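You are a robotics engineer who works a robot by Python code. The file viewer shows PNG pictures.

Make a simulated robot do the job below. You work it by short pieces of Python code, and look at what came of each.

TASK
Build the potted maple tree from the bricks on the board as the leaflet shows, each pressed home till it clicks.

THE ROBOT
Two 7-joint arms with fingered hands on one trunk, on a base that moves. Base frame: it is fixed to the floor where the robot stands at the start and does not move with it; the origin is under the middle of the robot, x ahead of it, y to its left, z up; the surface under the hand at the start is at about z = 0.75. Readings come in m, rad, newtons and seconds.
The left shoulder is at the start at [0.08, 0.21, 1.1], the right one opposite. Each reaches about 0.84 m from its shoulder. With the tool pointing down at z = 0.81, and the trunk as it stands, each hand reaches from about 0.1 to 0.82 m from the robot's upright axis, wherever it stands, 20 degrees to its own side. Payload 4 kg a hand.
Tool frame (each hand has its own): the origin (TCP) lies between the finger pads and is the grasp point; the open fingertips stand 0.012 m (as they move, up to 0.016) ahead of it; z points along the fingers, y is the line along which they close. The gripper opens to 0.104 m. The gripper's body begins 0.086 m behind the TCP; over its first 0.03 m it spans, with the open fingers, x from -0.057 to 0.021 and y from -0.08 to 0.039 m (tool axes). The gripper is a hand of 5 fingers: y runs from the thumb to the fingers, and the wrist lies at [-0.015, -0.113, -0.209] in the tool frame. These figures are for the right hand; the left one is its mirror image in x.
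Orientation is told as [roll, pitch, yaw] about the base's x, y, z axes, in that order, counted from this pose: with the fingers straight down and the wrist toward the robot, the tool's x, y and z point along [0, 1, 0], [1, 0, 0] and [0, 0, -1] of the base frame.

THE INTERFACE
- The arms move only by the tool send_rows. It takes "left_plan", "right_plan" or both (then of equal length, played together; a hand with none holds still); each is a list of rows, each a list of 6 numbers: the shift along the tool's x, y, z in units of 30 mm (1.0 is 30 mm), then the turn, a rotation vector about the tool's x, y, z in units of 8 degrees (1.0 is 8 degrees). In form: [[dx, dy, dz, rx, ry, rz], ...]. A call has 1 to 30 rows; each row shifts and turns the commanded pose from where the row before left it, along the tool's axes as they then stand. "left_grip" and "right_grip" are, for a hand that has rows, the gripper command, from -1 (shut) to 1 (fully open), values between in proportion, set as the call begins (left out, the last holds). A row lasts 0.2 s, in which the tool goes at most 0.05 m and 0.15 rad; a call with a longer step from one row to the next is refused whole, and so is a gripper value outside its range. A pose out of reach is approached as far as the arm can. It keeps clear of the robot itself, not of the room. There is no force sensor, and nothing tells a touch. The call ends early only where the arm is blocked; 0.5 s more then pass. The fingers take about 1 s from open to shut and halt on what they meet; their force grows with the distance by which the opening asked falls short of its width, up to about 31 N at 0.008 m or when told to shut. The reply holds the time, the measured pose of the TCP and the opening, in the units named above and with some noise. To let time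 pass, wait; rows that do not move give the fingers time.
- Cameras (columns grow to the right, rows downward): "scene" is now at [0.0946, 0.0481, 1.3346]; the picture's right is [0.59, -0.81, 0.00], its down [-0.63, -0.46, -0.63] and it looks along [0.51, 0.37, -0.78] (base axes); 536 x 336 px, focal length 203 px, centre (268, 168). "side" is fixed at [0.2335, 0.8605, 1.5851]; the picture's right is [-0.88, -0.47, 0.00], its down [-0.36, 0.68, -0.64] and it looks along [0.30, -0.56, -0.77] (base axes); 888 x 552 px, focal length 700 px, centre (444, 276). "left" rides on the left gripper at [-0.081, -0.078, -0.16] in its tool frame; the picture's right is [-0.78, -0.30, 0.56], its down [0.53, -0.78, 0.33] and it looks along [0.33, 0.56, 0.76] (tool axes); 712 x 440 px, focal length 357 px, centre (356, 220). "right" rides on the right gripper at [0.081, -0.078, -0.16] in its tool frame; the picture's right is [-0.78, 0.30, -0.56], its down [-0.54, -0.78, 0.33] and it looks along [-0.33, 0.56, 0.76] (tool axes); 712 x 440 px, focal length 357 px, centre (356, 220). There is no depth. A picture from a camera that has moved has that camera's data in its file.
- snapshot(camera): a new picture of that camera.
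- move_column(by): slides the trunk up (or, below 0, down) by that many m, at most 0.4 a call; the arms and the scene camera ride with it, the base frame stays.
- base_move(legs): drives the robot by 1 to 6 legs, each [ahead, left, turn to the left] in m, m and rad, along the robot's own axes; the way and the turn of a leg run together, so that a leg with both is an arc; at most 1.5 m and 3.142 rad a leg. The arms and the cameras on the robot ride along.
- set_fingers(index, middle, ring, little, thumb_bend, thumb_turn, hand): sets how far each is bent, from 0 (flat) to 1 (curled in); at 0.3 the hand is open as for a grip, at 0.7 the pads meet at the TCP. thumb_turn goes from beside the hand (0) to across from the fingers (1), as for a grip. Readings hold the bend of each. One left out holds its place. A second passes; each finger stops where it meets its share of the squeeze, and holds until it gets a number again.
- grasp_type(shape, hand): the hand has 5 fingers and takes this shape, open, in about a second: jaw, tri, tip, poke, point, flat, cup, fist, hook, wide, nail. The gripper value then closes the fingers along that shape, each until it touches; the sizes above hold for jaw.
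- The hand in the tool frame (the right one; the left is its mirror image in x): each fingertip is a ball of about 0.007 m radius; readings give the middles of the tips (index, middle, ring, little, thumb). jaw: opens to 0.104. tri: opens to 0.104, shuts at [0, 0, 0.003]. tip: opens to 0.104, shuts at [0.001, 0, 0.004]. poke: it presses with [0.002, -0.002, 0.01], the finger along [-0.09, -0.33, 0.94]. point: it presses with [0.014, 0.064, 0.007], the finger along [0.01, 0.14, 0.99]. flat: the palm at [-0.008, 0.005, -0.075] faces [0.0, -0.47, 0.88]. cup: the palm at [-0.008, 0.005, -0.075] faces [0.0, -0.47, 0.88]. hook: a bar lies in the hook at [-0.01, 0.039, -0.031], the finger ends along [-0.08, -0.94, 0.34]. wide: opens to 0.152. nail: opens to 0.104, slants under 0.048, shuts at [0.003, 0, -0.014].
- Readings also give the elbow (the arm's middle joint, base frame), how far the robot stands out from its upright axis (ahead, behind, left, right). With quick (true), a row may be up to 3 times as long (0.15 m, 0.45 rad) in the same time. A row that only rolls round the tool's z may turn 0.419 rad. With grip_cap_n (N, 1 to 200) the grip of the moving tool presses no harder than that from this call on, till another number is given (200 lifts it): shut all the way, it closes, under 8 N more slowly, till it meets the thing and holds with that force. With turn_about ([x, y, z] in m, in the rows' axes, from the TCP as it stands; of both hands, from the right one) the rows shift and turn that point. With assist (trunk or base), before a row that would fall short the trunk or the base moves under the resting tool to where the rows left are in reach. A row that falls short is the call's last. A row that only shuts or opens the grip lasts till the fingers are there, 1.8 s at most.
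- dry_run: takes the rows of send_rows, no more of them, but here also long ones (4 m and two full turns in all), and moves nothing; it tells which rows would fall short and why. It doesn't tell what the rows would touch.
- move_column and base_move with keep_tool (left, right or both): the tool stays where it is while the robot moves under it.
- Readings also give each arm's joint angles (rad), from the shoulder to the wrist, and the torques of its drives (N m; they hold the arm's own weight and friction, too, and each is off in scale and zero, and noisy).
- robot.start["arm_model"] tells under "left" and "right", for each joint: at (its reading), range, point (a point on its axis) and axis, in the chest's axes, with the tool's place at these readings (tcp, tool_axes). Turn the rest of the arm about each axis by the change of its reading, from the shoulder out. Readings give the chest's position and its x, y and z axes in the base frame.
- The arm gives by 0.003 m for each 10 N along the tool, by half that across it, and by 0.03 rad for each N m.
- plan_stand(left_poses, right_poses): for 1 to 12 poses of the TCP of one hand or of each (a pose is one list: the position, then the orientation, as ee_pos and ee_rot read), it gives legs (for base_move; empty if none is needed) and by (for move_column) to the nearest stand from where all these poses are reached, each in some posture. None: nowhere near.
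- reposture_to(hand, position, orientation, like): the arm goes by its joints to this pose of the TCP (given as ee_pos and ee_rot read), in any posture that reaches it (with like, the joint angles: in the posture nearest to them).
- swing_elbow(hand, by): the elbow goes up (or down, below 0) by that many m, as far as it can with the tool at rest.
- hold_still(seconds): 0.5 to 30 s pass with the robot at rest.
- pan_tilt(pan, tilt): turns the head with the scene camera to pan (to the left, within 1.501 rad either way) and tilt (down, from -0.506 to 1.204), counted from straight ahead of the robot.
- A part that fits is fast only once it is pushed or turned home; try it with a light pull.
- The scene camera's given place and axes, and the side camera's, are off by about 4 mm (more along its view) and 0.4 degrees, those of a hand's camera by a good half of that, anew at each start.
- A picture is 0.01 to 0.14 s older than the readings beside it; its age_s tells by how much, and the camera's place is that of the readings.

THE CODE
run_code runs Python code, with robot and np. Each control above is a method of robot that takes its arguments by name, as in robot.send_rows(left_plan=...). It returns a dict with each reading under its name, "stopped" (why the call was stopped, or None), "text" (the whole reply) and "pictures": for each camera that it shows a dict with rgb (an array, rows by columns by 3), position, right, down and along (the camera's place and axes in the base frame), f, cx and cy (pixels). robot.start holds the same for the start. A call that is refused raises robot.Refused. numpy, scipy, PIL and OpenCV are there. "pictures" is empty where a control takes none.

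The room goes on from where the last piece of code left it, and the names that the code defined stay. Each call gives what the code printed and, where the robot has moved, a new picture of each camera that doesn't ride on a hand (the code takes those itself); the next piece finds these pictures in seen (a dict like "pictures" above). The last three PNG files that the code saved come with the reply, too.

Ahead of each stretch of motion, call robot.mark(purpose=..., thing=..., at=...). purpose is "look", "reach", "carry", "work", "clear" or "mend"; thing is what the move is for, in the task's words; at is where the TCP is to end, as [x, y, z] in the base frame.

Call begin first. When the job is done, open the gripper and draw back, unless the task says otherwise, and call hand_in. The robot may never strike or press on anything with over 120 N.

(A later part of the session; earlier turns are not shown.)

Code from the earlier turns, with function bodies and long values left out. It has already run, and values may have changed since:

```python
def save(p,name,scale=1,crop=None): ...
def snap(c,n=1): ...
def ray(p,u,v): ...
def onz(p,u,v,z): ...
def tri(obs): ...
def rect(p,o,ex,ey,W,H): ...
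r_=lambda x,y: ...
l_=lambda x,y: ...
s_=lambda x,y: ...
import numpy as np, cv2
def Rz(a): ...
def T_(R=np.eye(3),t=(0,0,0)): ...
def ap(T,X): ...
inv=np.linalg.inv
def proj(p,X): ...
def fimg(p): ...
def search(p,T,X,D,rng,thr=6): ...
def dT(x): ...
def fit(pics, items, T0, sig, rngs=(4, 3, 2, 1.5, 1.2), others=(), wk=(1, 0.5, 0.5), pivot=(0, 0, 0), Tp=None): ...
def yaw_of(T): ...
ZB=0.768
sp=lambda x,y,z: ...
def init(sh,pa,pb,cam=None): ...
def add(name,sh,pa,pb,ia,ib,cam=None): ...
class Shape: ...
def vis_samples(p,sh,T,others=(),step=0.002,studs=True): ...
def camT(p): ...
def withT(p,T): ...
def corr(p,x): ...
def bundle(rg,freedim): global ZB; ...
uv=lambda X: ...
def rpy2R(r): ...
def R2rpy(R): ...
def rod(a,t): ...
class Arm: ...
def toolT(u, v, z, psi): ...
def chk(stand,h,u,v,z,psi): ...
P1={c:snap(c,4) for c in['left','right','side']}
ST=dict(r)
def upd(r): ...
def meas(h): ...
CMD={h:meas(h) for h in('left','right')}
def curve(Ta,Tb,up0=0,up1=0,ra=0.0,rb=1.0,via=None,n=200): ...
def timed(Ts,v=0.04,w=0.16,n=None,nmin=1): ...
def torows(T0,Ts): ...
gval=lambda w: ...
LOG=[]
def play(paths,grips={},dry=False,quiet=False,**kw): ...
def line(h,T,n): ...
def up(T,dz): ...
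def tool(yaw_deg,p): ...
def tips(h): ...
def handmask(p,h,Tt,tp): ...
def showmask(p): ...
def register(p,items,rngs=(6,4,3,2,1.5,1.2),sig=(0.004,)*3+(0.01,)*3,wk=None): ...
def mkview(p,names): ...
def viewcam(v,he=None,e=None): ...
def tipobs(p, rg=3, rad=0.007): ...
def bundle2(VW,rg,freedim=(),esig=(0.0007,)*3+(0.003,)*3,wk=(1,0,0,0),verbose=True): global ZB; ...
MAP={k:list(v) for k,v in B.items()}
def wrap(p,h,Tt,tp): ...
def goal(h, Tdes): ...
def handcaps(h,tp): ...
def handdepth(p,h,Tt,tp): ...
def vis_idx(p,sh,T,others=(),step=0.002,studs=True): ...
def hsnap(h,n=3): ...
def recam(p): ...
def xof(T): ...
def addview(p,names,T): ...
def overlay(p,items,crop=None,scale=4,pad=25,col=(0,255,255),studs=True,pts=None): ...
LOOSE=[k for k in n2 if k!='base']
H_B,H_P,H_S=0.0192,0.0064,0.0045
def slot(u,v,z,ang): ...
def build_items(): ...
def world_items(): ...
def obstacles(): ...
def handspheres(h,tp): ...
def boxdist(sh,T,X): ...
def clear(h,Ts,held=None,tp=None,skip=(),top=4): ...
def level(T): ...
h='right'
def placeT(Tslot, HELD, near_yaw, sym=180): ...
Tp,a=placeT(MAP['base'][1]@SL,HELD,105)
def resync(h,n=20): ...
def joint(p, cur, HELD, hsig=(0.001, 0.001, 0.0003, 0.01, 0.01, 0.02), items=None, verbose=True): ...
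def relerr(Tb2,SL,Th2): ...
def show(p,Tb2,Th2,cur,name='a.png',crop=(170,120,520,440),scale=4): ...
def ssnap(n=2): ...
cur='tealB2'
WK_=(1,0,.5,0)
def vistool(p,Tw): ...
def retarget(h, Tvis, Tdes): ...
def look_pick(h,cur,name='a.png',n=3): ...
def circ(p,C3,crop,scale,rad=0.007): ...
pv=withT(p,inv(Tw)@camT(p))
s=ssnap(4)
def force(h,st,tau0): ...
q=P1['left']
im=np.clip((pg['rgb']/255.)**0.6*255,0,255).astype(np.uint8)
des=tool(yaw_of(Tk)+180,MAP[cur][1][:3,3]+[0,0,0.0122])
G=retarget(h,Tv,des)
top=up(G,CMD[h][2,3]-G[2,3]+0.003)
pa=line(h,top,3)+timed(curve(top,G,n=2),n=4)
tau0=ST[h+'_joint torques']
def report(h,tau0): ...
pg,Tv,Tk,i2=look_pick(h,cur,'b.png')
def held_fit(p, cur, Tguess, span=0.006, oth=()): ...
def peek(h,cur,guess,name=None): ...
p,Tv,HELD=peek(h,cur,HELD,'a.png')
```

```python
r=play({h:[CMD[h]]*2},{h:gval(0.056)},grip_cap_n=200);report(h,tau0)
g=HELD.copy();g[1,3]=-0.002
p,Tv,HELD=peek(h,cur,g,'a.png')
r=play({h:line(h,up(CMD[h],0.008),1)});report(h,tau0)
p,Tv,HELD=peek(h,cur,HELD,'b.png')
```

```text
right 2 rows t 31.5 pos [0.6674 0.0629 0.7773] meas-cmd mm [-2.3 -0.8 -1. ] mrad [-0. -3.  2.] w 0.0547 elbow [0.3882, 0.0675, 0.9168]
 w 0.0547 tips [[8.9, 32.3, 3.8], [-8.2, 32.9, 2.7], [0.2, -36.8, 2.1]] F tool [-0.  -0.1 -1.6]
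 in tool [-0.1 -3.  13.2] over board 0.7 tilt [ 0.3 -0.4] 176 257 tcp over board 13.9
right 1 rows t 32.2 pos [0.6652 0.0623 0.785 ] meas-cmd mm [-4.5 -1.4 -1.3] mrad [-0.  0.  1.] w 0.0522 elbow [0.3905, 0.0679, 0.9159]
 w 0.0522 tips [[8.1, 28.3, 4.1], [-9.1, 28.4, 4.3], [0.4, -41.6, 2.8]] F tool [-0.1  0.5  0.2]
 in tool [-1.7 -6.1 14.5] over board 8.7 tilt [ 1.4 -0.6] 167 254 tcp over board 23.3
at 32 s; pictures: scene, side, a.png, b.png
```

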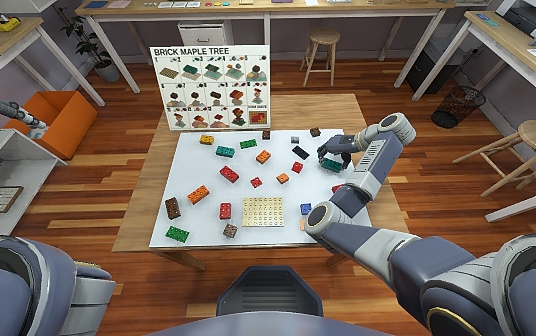

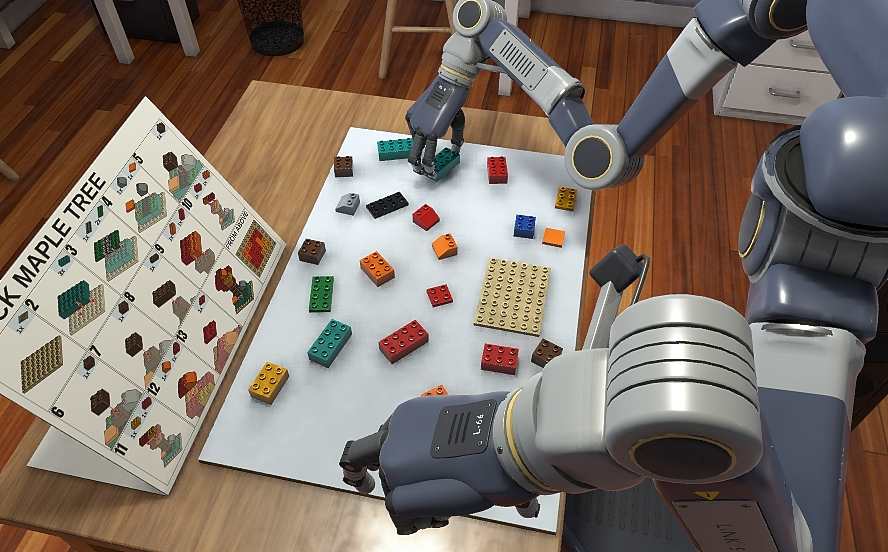

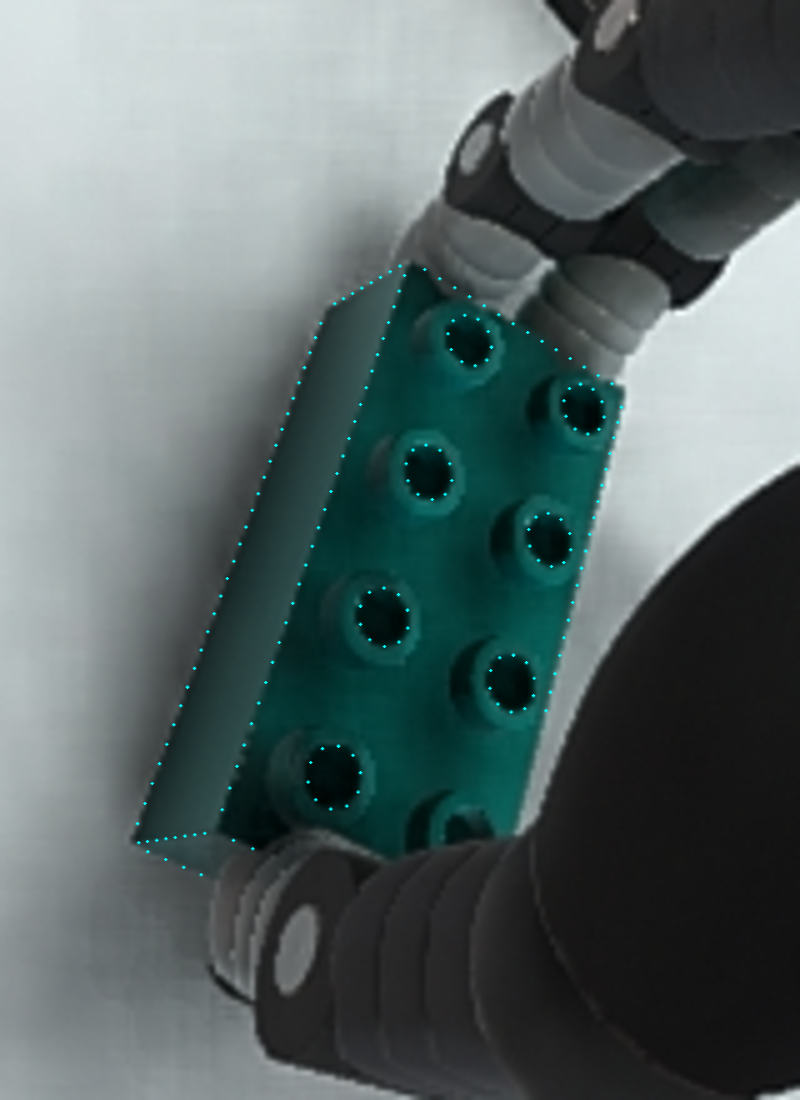

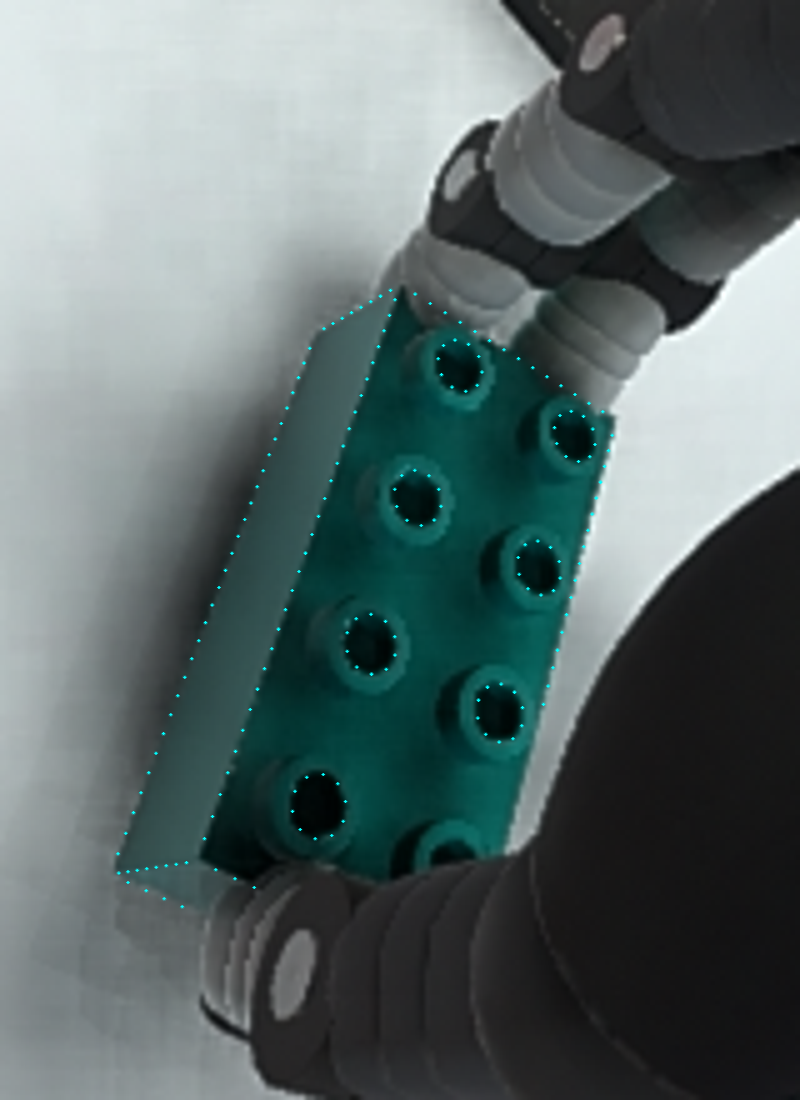

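```python
LOOSE.remove(cur)
robot.mark(purpose='carry',thing='first teal brick',at=Tp[:3,3].tolist())
r=play({h:line(h,up(CMD[h],0.008),2)},grip_cap_n=4);report(h,tau0)
p,Tv,HELD=peek(h,cur,HELD,'a.png')
```

```text
right 2 rows t 33.1 pos [0.6663 0.0609 0.7928] meas-cmd mm [-3.4 -2.8 -1.5] mrad [-0.  0.  1.] w 0.0526 elbow [0.3978, 0.0671, 0.9159]
 w 0.0526 tips [[9.3, 26.9, 4.4], [-8.6, 29.7, 4.2], [-0.3, -42.2, 3.7]] F tool [ 0.1  0.2 -0.2]
 in tool [ 0.2 -6.4 16. ] over board 15.0 tilt [ 0.8 -1.9] 175 259 tcp over board 31.0
at 33 s; pictures: scene, side, a.png
```

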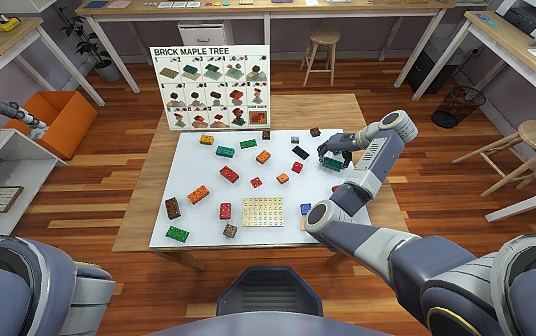

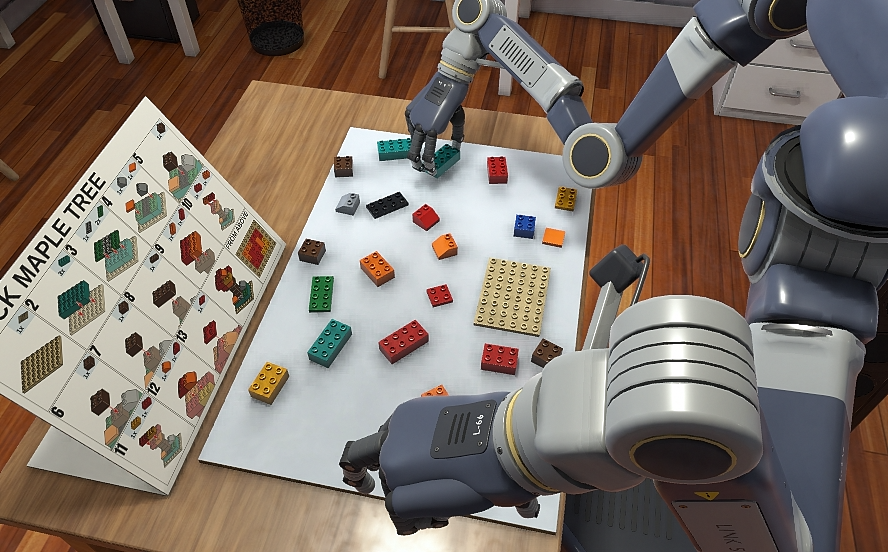

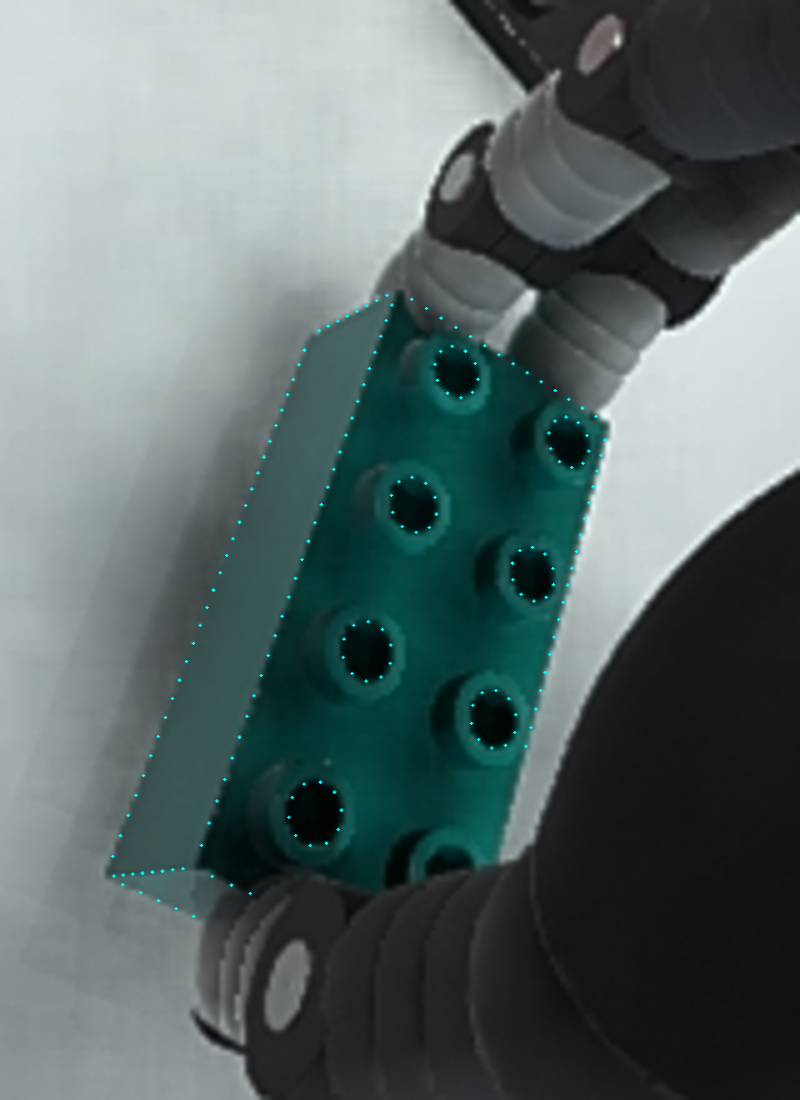

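```python
robot.mark(purpose='mend',thing='first teal brick',at=(CMD[h][:3,3]+[0,0,-0.012]).tolist())
r=play({h:line(h,up(CMD[h],-0.012),2)});report(h,tau0);print(ST[h+'_bend'])
p,Tv,HELD=peek(h,cur,HELD)
r=play({h:[CMD[h]]*2},{h:gval(0.060)},grip_cap_n=4);report(h,tau0);print(ST[h+'_bend'])
g=HELD.copy();g[1,3]=-0.003
p,Tv,HELD=peek(h,cur,g,'a.png')
```

```text
right 2 rows t 33.9 pos [0.6679 0.0617 0.7823] meas-cmd mm [-1.8 -2.  -0. ] mrad [2. 1. 1.] w 0.0526 elbow [0.3918, 0.0663, 0.9161]
 w 0.0526 tips [[9.3, 26.9, 4.4], [-8.6, 29.7, 4.2], [-0.3, -42.2, 3.7]] F tool [ 0.  -0.2 -0.2]
[0.54, 0.52, 0.96, 0.97, 0.46, 0.99]
 in tool [-0.3 -7.  16.3] over board 3.5 tilt [ 1.  -2.2] 179 255 tcp over board 19.9
right 2 rows t 35.1 pos [0.667  0.0623 0.782 ] meas-cmd mm [-2.7 -1.4 -0.3] mrad [-0.  0.  1.] w 0.0606 elbow [0.3918, 0.0663, 0.9161]
 w 0.0606 tips [[8.7, 38.3, 4.3], [-9.2, 37.2, 5.0], [0.6, -41.5, 3.4]] F tool [-0.3 -0.8 -1.3]
[0.47, 0.47, 0.95, 0.96, 0.47, 0.99]
 in tool [-0.7 -3.9 18.8] over board 0.8 tilt [ 0.4 -0.4] 178 260 tcp over board 19.6
at 35 s; pictures: scene, side, a.png
```

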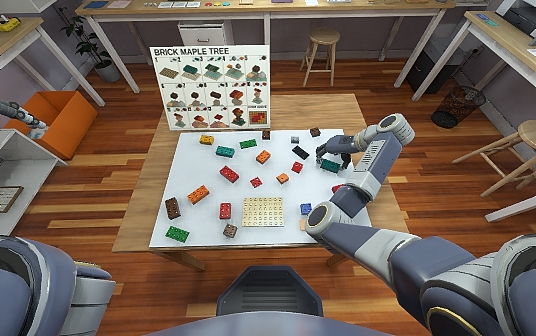

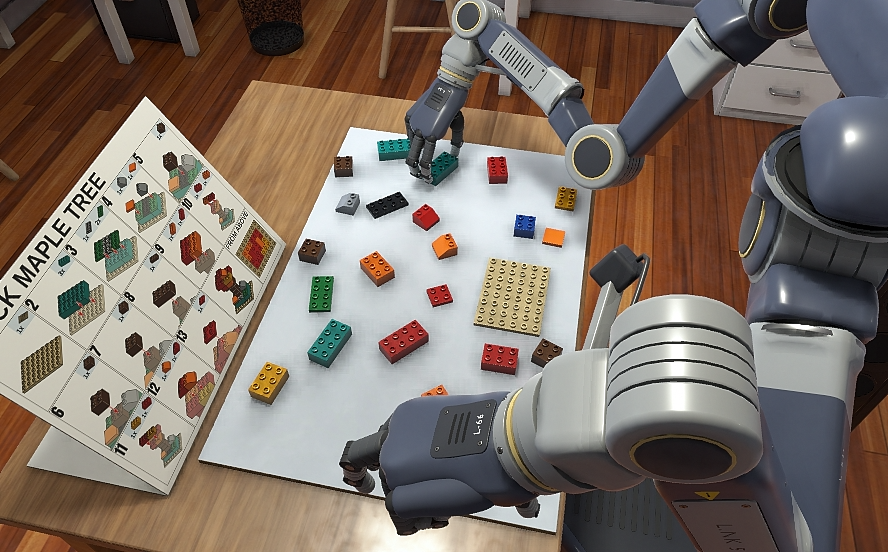

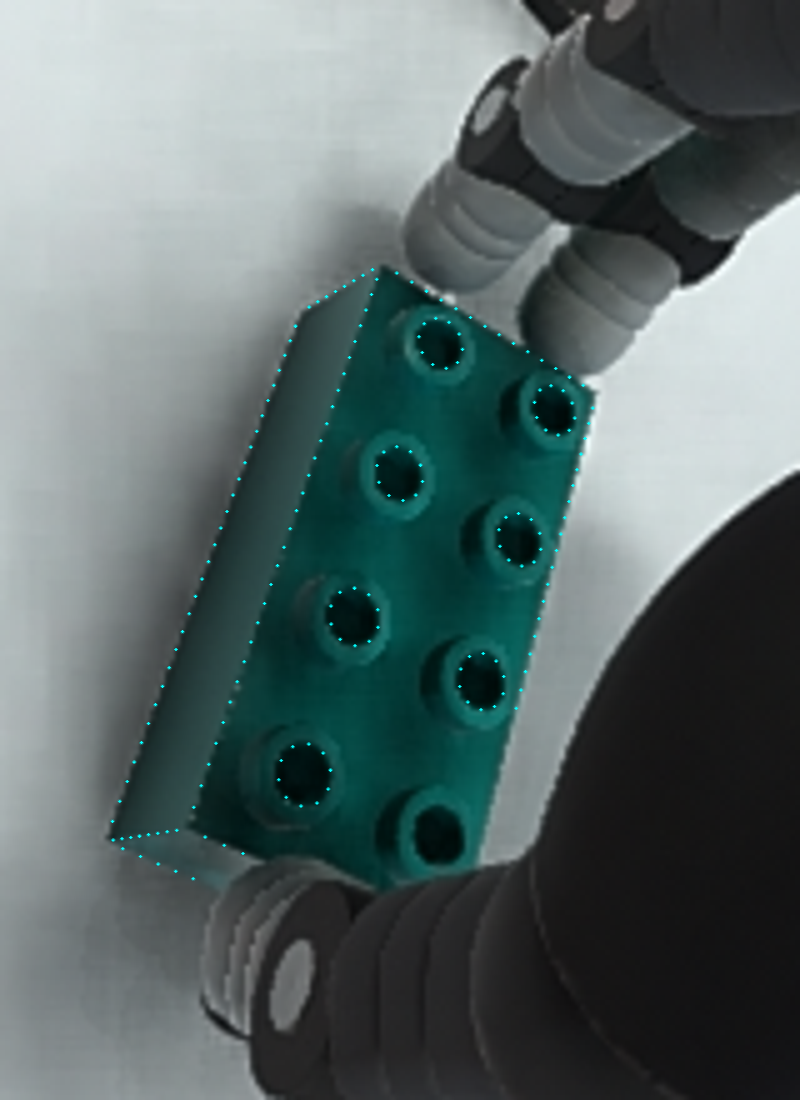

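```python
Tk=level(Tv@HELD);Tk[2,3]=ZB;MAP[cur][1]=Tk;LOOSE.append(cur)
des=tool(yaw_of(Tk)+180,Tk[:3,3]+[0,0,0.0122]);des[:3,3]+=des[:3,1]*0.001;G=retarget(h,Tv,des)
r=play({h:[CMD[h]]+line(h,G,3)},{h:gval(0.074)});tau0=ST[h+'_joint torques'];report(h,tau0)
p,Tv,Tk,i2=look_pick(h,cur,None);MAP[cur][1]=level(Tk);HELD=inv(Tv)@Tk
r=play({h:[CMD[h]]},{h:-1.0},grip_cap_n=4);report(h,tau0);print(ST[h+'_bend'])
p,Tv,HELD=peek(h,cur,HELD,'a.png')
LOOSE.remove(cur)
robot.mark(purpose='carry',thing='first teal brick',at=Tp[:3,3].tolist())
r=play({h:line(h,up(CMD[h],0.012),2)});report(h,tau0);print(ST[h+'_bend'])
p,Tv,HELD=peek(h,cur,HELD,'b.png')
```

```text
right 4 rows t 36.7 pos [0.6673 0.0596 0.7742] meas-cmd mm [-2.3 -1.2 -0.7] mrad [ 0.  1. -2.] w 0.0711 elbow [0.3923, 0.0652, 0.916]
 w 0.0711 tips [[9.6, 44.4, 4.0], [-8.6, 44.0, 4.2], [-0.4, -44.7, 3.0]] F tool [0. 0. 0.]
world [-1.12 -1.06  0.56 -0.32  0.31  0.38] 837 1206 0.23
brick [-0.52  0.46  0.05 -0.27  0.13  1.94] 196 280 0.25 sd [0.13 0.11 0.18 1.93 1.93 3.66]
vis-cmd [-1.2 -0.1 -1.3] [ 0.5  1.  -1.9] brick in tool [ 0.8 -1.1 11. ]
right 1 rows t 37.8 pos [0.6678 0.0614 0.7774] meas-cmd mm [-1.8  0.6  2.5] mrad [ 4. -2. -2.] w 0.0553 elbow [0.3941, 0.0659, 0.9159]
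 w 0.0553 tips [[8.4, 34.3, 4.4], [-9.3, 35.2, 4.1], [0.1, -37.4, 3.5]] F tool [-0.1  2.2 -3.7]
[0.49, 0.49, 0.95, 0.96, 0.49, 1.0]
 in tool [ 0.5 -1.4 12.8] over board 0.4 tilt [ 0.  -0.3] 185 264 tcp over board 13.2
right 2 rows t 38.7 pos [0.6674 0.0612 0.7877] meas-cmd mm [-2.2  0.4  0.8] mrad [ 2. -2. -2.] w 0.0472 elbow [0.3944, 0.0649, 0.9144]
 w 0.0472 tips [[9.2, 25.8, 4.1], [-9.8, 27.0, 4.2], [-0.2, -38.1, 1.8]] F tool [ 0.2  2.6 -5.9]
[0.55, 0.55, 0.95, 0.96, 0.49, 1.0]
 in tool [-0.2  4.   6.4] over board 18.6 tilt [0.6 1.1] 58 256 tcp over board 25.0
at 39 s; pictures: scene, side, a.png, b.png
```

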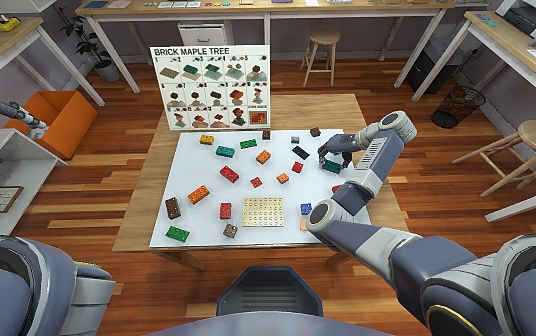

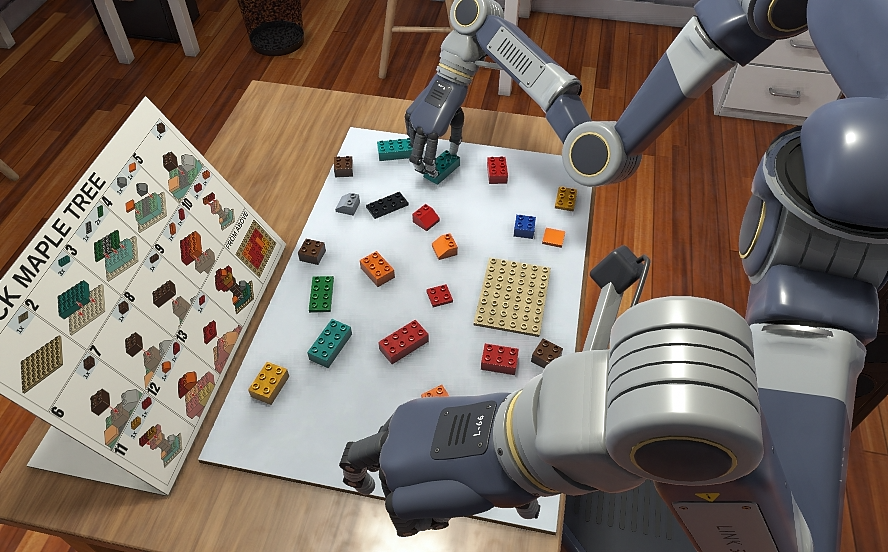

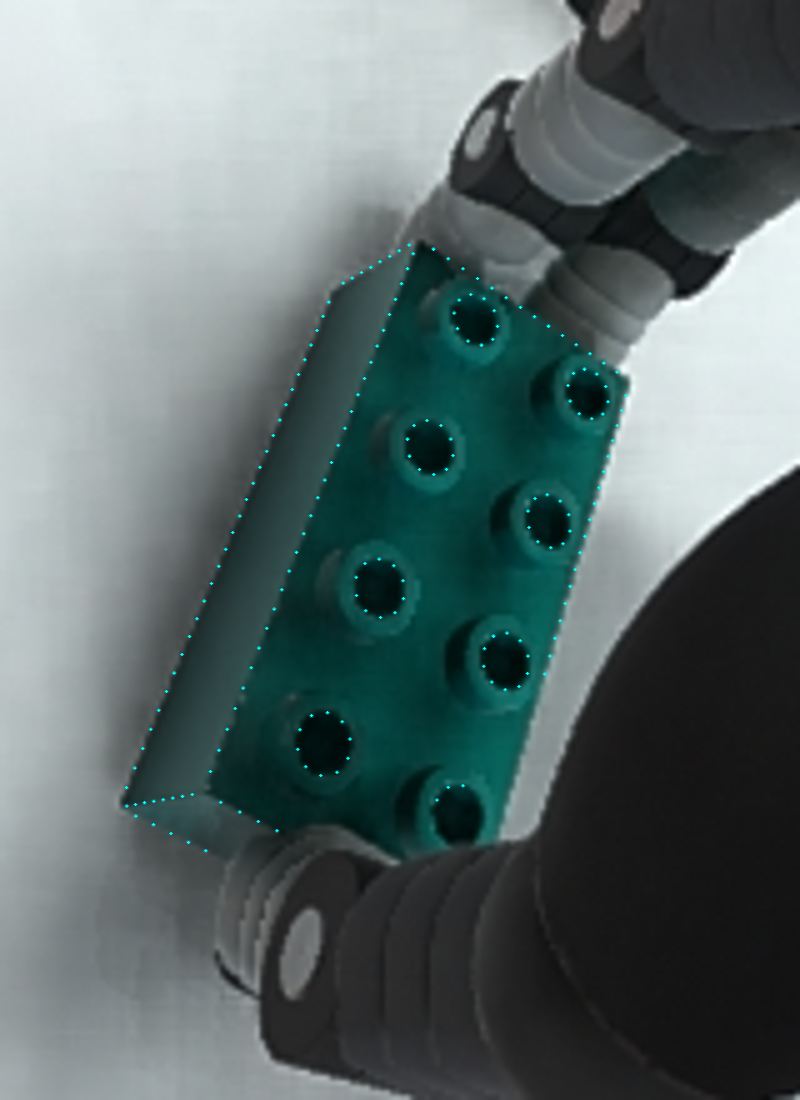

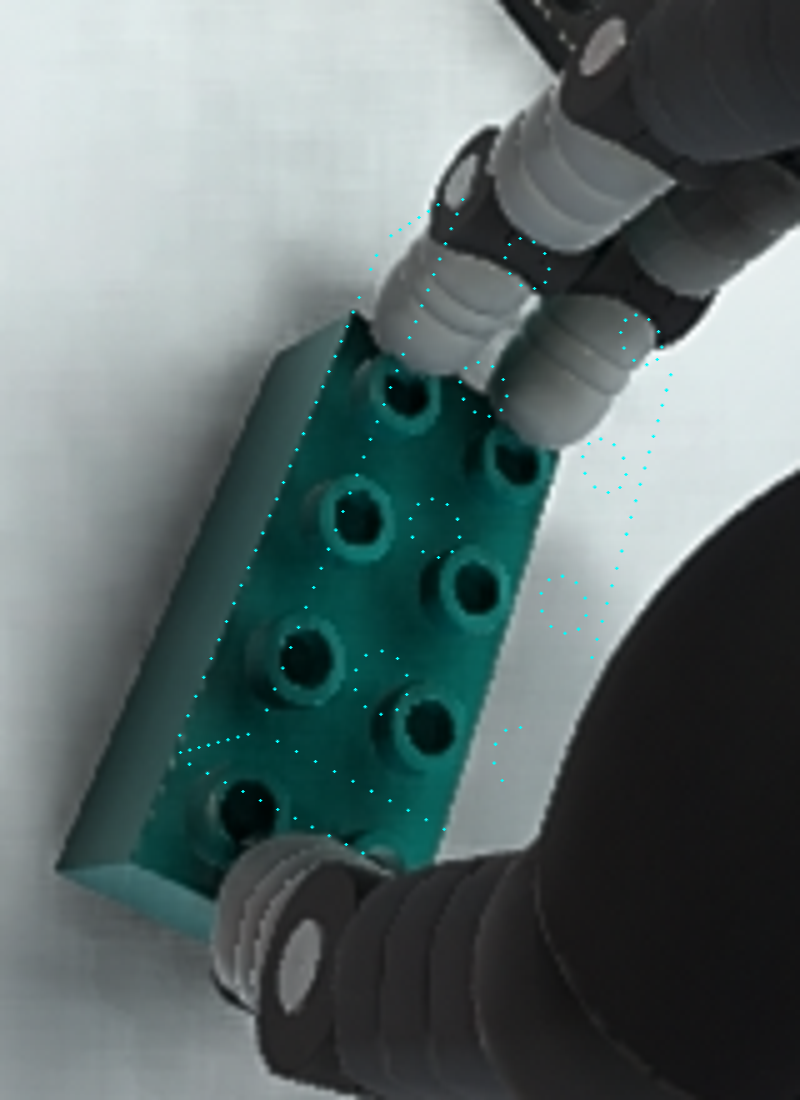

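```python
LOOSE.append(cur)
def relocate(h,cur,span=0.012):
    p=hsnap(h);oth=[it for k,it in obstacles().items() if k!=cur];sh,T0=MAP[cur]
    Tw,inf=fit([p],oth,np.eye(4),(0.002,)*3+(0.003,)*3,(5,3,2,1.5,1.2),wk=WK_,pivot=p['tool'][:3,3]);best=None
    for dx in np.arange(-span,span+1e-9,0.002):
        for dy in np.arange(-span/2,span/2+1e-9,0.002):
            T=Tw@T0@T_(t=(dx,dy,0));X,D,K=vis_samples(p,sh,T);m=(K==0)|(K==2);q,n,w=search(p,T,X[m],D[m],2.0)
            rr=((proj(p,ap(T,X[m]))-q)*n).sum(1);sc=(w*np.exp(-rr**2/2)).mean()
            if best is None or sc>best[0]:best=(sc,T)
    Tk,i2=fit([p],[(sh,np.eye(4))],best[1],(.003,.003,.0002,.002,.002,.08),(3,2,1.5,1.2,1.2),wk=WK_);print('relocate',i2['good'],i2['n'])
    Tk=level(inv(Tw)@Tk);Tk[2,3]=ZB;return p,vistool(p,Tw),Tk
p,Tv,Tk=relocate(h,cur);MAP[cur][1]=Tk;print(ap(inv(Tv)@Tk,[0,0,0]))
robot.mark(purpose='mend',thing='first teal brick',at=[*Tk[:2,3].tolist(),0.775])
des=tool(yaw_of(Tk)+180,Tk[:3,3]+[0,0,0.0135]);G=retarget(h,Tv,des)
top=up(G,CMD[h][2,3]-G[2,3])
r=play({h:line(h,top,2)+timed(curve(top,G,n=2),n=3)},{h:gval(0.074)},grip_cap_n=200);tau0=ST[h+'_joint torques'];report(h,tau0)
p,Tv,Tk,i2=look_pick(h,cur,None);MAP[cur][1]=level(Tk);HELD=inv(Tv)@Tk
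r=play({h:[CMD[h]]},{h:gval(0.058)});report(h,tau0);print(ST[h+'_bend'])
p,Tv,HELD=peek(h,cur,HELD,'a.png')
upd(robot.hold_still(seconds=0.6));report(h,tau0);print(ST[h+'_bend'])
p,Tv,HELD=peek(h,cur,HELD)
```

```text
relocate 179 257
[-0.0001 -0.0064  0.025 ]
right 5 rows t 40.2 pos [0.6676 0.0523 0.775 ] meas-cmd mm [-1.  -2.2 -0.5] mrad [ 1. -3. -0.] w 0.072 elbow [0.3928, 0.0611, 0.9146]
 w 0.072 tips [[9.5, 44.0, 3.7], [-9.3, 44.1, 4.3], [0.0, -44.1, 2.8]] F tool [0. 0. 0.]
world [-0.29 -0.19 -0.1  -0.44 -1.93 -2.92] 851 1184 0.25
brick [ 1.54  0.19  0.06 -0.23  0.09 -2.26] 202 296 0.27 sd [0.12 0.11 0.18 1.93 1.93 3.7 ]
vis-cmd [-0.7 -2.  -0.4] [ 1.4 -0.8  2.7] brick in tool [ 1.8  0.4 12.4]
right 1 rows t 41.5 pos [0.6677 0.0539 0.7758] meas-cmd mm [-0.9 -0.6  0.3] mrad [ 3. -3. -0.] w 0.0544 elbow [0.3962, 0.059, 0.9167]
 w 0.0544 tips [[8.0, 36.1, 3.9], [-8.3, 36.3, 4.3], [0.9, -33.0, 3.1]] F tool [-0.6  2.  -1.8]
[0.48, 0.48, 0.97, 0.98, 0.51, 1.0]
 in tool [ 3.3  2.8 12.7] over board 0.1 tilt [-0.  -0.3] 196 280 tcp over board 12.8
 w 0.057 tips [[9.5, 36.8, 4.0], [-8.5, 37.0, 4.4], [0.5, -35.6, 3.2]] F tool [-0.5  2.6 -4.5]
[0.47, 0.47, 0.99, 1.0, 0.49, 1.0]
 in tool [ 2.8  2.2 14. ] over board 0.7 tilt [ 0.3 -0.4] 195 285 tcp over board 14.7
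at 42 s; pictures: scene, side, a.png
```

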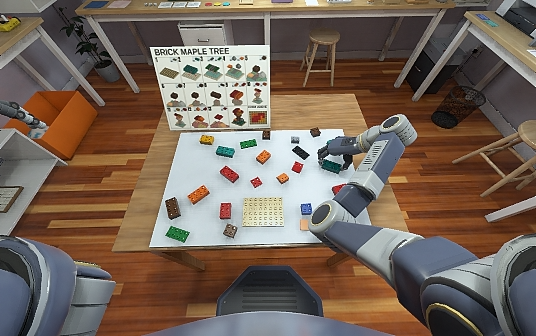

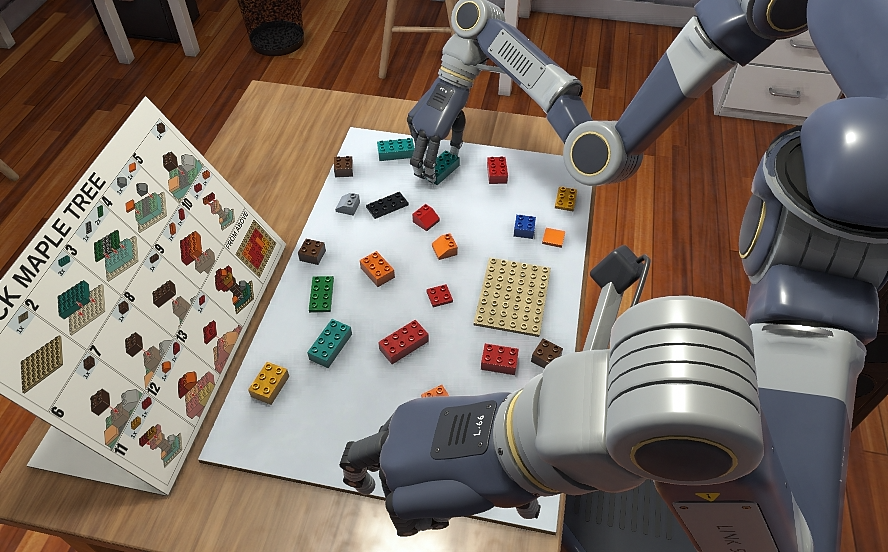

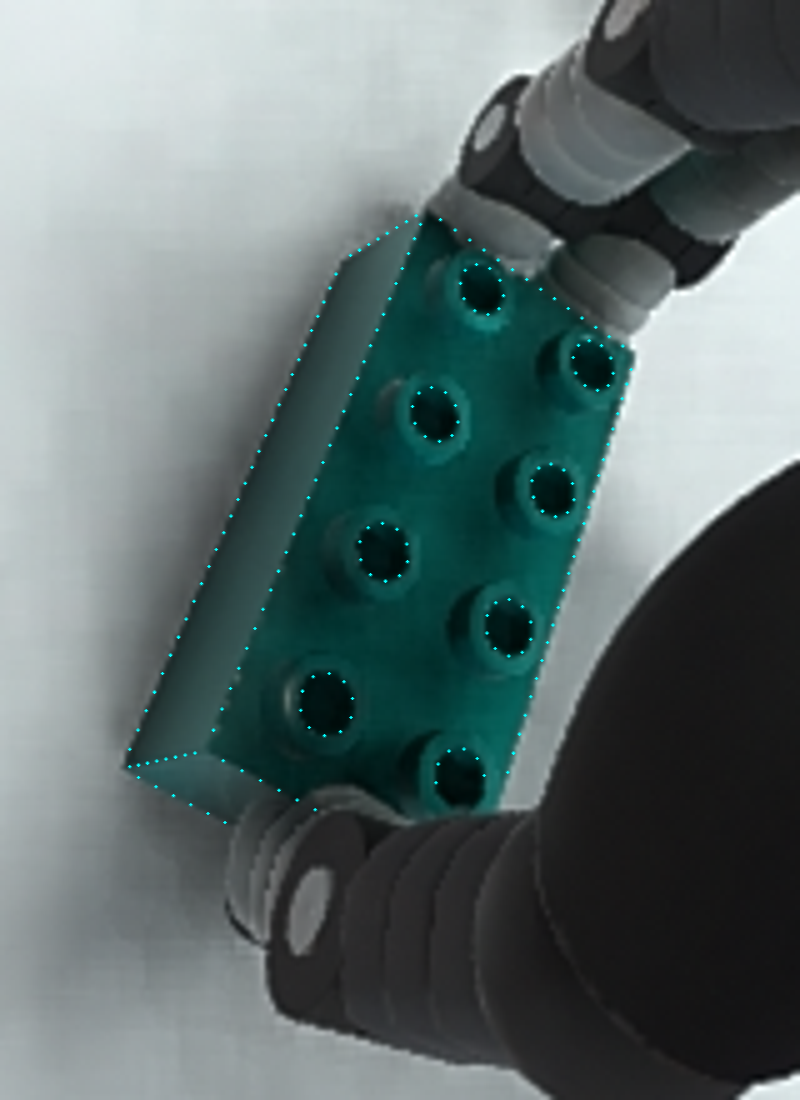

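```python
robot.mark(purpose='carry',thing='first teal brick',at=Tp[:3,3].tolist())
r=play({h:line(h,up(CMD[h],0.003),1)+[up(CMD[h],0.003)]},{h:gval(0.050)});report(h,tau0);print(ST[h+'_bend'])
p,Tv,HELD=peek(h,cur,HELD,'a.png')
```

```text
right 2 rows t 43.0 pos [0.6668 0.0526 0.7778] meas-cmd mm [-1.8 -1.9 -0.7] mrad [ 1. -1. -0.] w 0.0489 elbow [0.3985, 0.0604, 0.9111]
 w 0.0489 tips [[9.8, 34.5, 4.2], [-9.1, 34.8, 2.9], [0.6, -32.5, 2.5]] F tool [-0.5  0.8  1.7]
[0.49, 0.49, 1.0, 1.0, 0.55, 1.0]
 in tool [ 2.4  1.7 14.2] over board 1.1 tilt [ 0.7 -0.2] 190 276 tcp over board 15.3
at 43 s; pictures: scene, side, a.png
```

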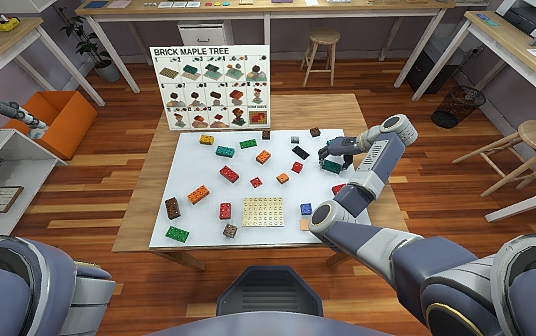

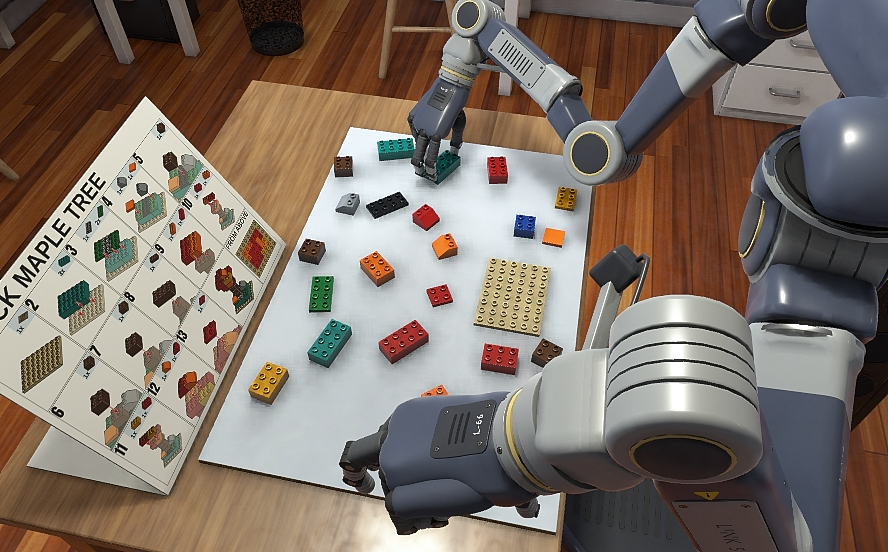

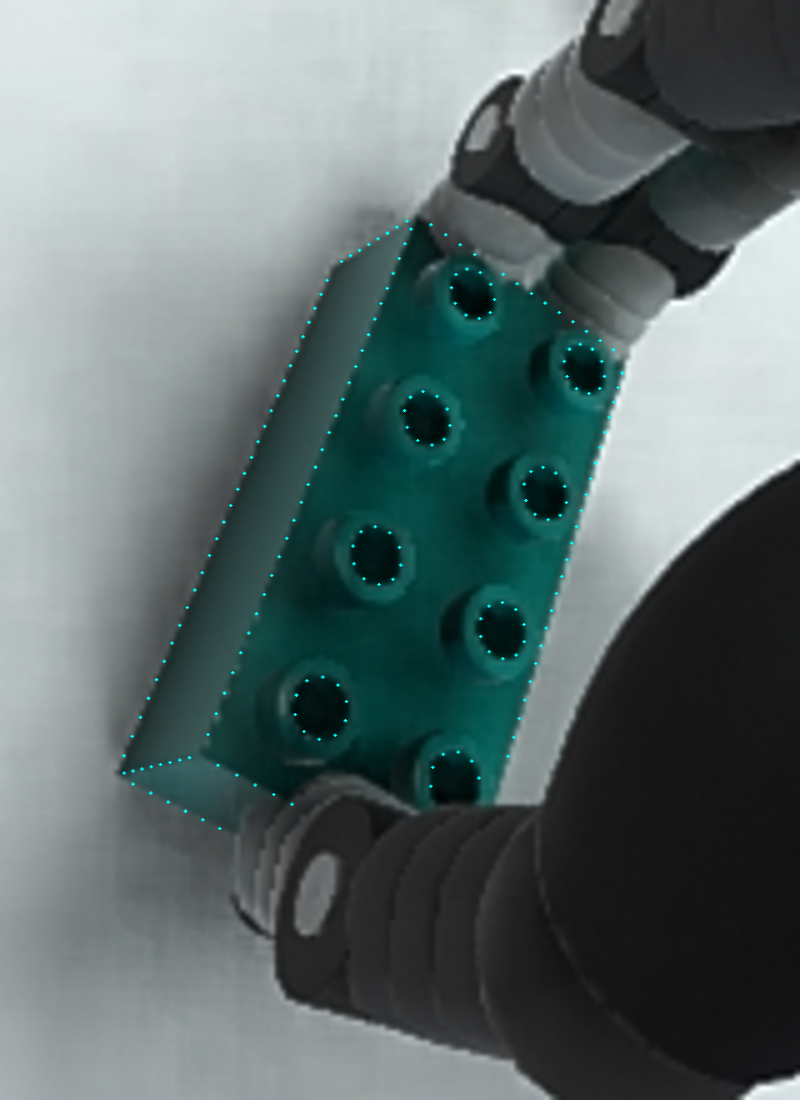

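```python
LOOSE.remove(cur)
r=play({h:line(h,up(CMD[h],0.012),2)});report(h,tau0);print(ST[h+'_bend'])
p,Tv,HELD=peek(h,cur,HELD,'a.png')
```

```text
right 2 rows t 43.9 pos [0.666  0.0542 0.7893] meas-cmd mm [-2.6 -0.3 -1.2] mrad [-1. -2. -0.] w 0.0517 elbow [0.3965, 0.0621, 0.9171]
 w 0.0517 tips [[8.2, 33.8, 3.9], [-8.3, 33.9, 4.0], [-0.5, -33.1, 3.8]] F tool [-0.2 -0.   0.2]
[0.49, 0.49, 1.0, 1.0, 0.5, 1.0]
 in tool [ 1.6 -0.9 14. ] over board 13.0 tilt [ 1.1 -0.6] 179 265 tcp over board 27.0
at 44 s; pictures: scene, side, a.png
```

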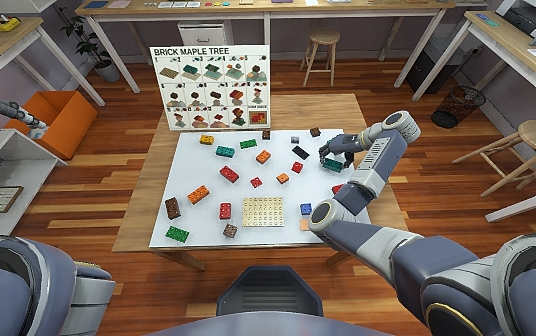

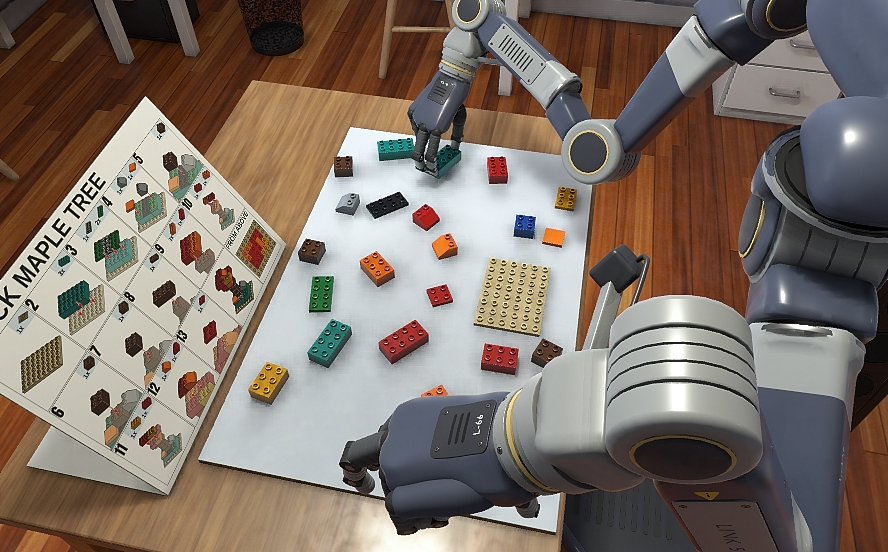

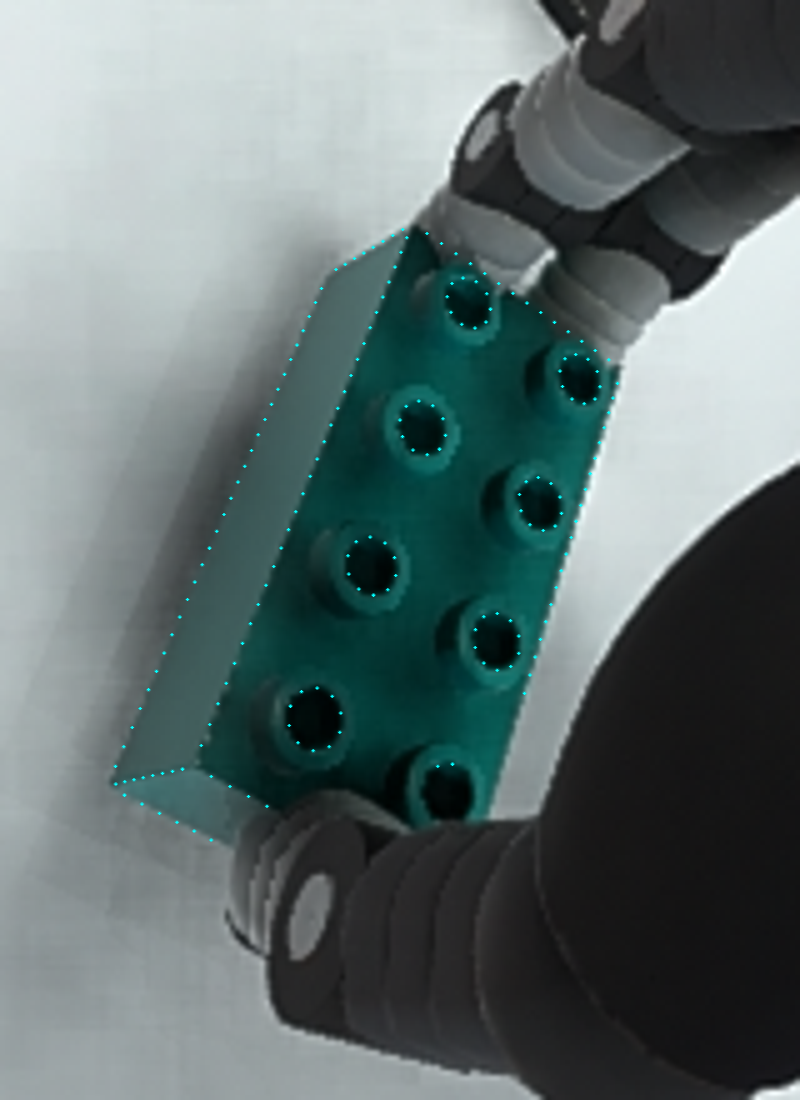

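```python
SL=slot(3,4,H_P,0)
Tp,a=placeT(MAP['base'][1]@SL,HELD,105);SL=SL@T_(Rz(np.radians(a)))
Tc=up(Tp,0.013);Tc[:3,3]+=[0.0018,0.0035,0.001]
pa=timed(curve(CMD[h],Tc,0.05,0.05,0.05,0.9))
print(clear(h,[CMD[h]]+pa,(MAP[cur][0],HELD)))
robot.mark(purpose='carry',thing='first teal brick',at=Tp[:3,3].tolist())
r=play({h:pa});tau0=ST[h+'_joint torques'];report(h,tau0)
def joint(h,cur,HELD,SL,name='a.png',span=0.004,n=3,crop=(150,110,500,440)):
    p=hsnap(h,n);sh=MAP[cur][0];Tb=MAP['base'][1];Th=p['tool']@HELD
    Tw,inf=fit([p],world_items(),np.eye(4),(0.002,)*3+(0.004,)*3,(4,3,2,1.5,1.2),others=[(sh,Th)],wk=WK_,pivot=p['tool'][:3,3])
    Tb2,i2=fit([p],build_items(),Tw@Tb,(.002,.002,.00015,.001,.001,.02),(3,2,1.5,1.2),others=[(sh,Th)],wk=WK_)
    Th2,i3=held_fit(p,cur,Th,span,[(s,Tb2@t) for s,t in build_items()])
    for nm,i in(('world',inf),('build',i2),('held',i3)):print(' ',nm,np.round(i['x']*1000,2),i['good'],i['n'],round(i['rms'],2),'sd',np.round(i['sd']*1000,2))
    Hn=inv(p['tool'])@Th2;print('  in tool',np.round(Hn[:3,3]*1000,1),np.round(np.degrees(xof(inv(HELD)@Hn)[3:]),2))
    x=relerr(Tb2,SL,Th2)
    if name:show(p,Tb2,Th2,cur,name,crop)
    return dict(p=p,Tw=Tw,Tb=Tb2,Th=Th2,H=Hn,x=x,Tv=vistool(p,Tw))
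J=joint(h,cur,HELD,SL)
```

```text
[(9.5, 'base', 11.0), (27.9, 'rslope', 4.25), (30.4, 'oslope', 5.5), (36.6, 'tealA2', 0.0)]
right 11 rows t 46.5 pos [0.4557 0.274  0.7963] meas-cmd mm [-1.   0.7 -0.7] mrad [-2.  1.  3.] w 0.0517 elbow [0.2612, 0.037, 0.8709]
 w 0.0517 tips [[8.2, 33.8, 3.9], [-9.5, 34.3, 4.2], [0.6, -33.4, 2.4]] F tool [0. 0. 0.]
  world [-0.86  0.6  -0.36  1.9   1.    1.13] 1207 2070 0.27 sd [0.05 0.06 0.14 0.65 1.12 0.34]
  build [ 0.    0.   -0.03  0.11  0.08  0.69] 384 812 0.31 sd [0.07 0.05 0.12 0.98 0.98 1.15]
  held [ 2.06 -1.62  2.37 17.8   7.26 -7.12] 191 279 0.26 sd [0.31 0.3  0.55 9.08 9.16 4.93]
  in tool [ 3.   1.2 15.6] [ 1.02  0.42 -0.41]
held vs seat (u,v,z mm; deg): [-5.07  1.13 12.09] [ 0.98  0.2  -0.36]
at 47 s; pictures: scene, side, a.png
```

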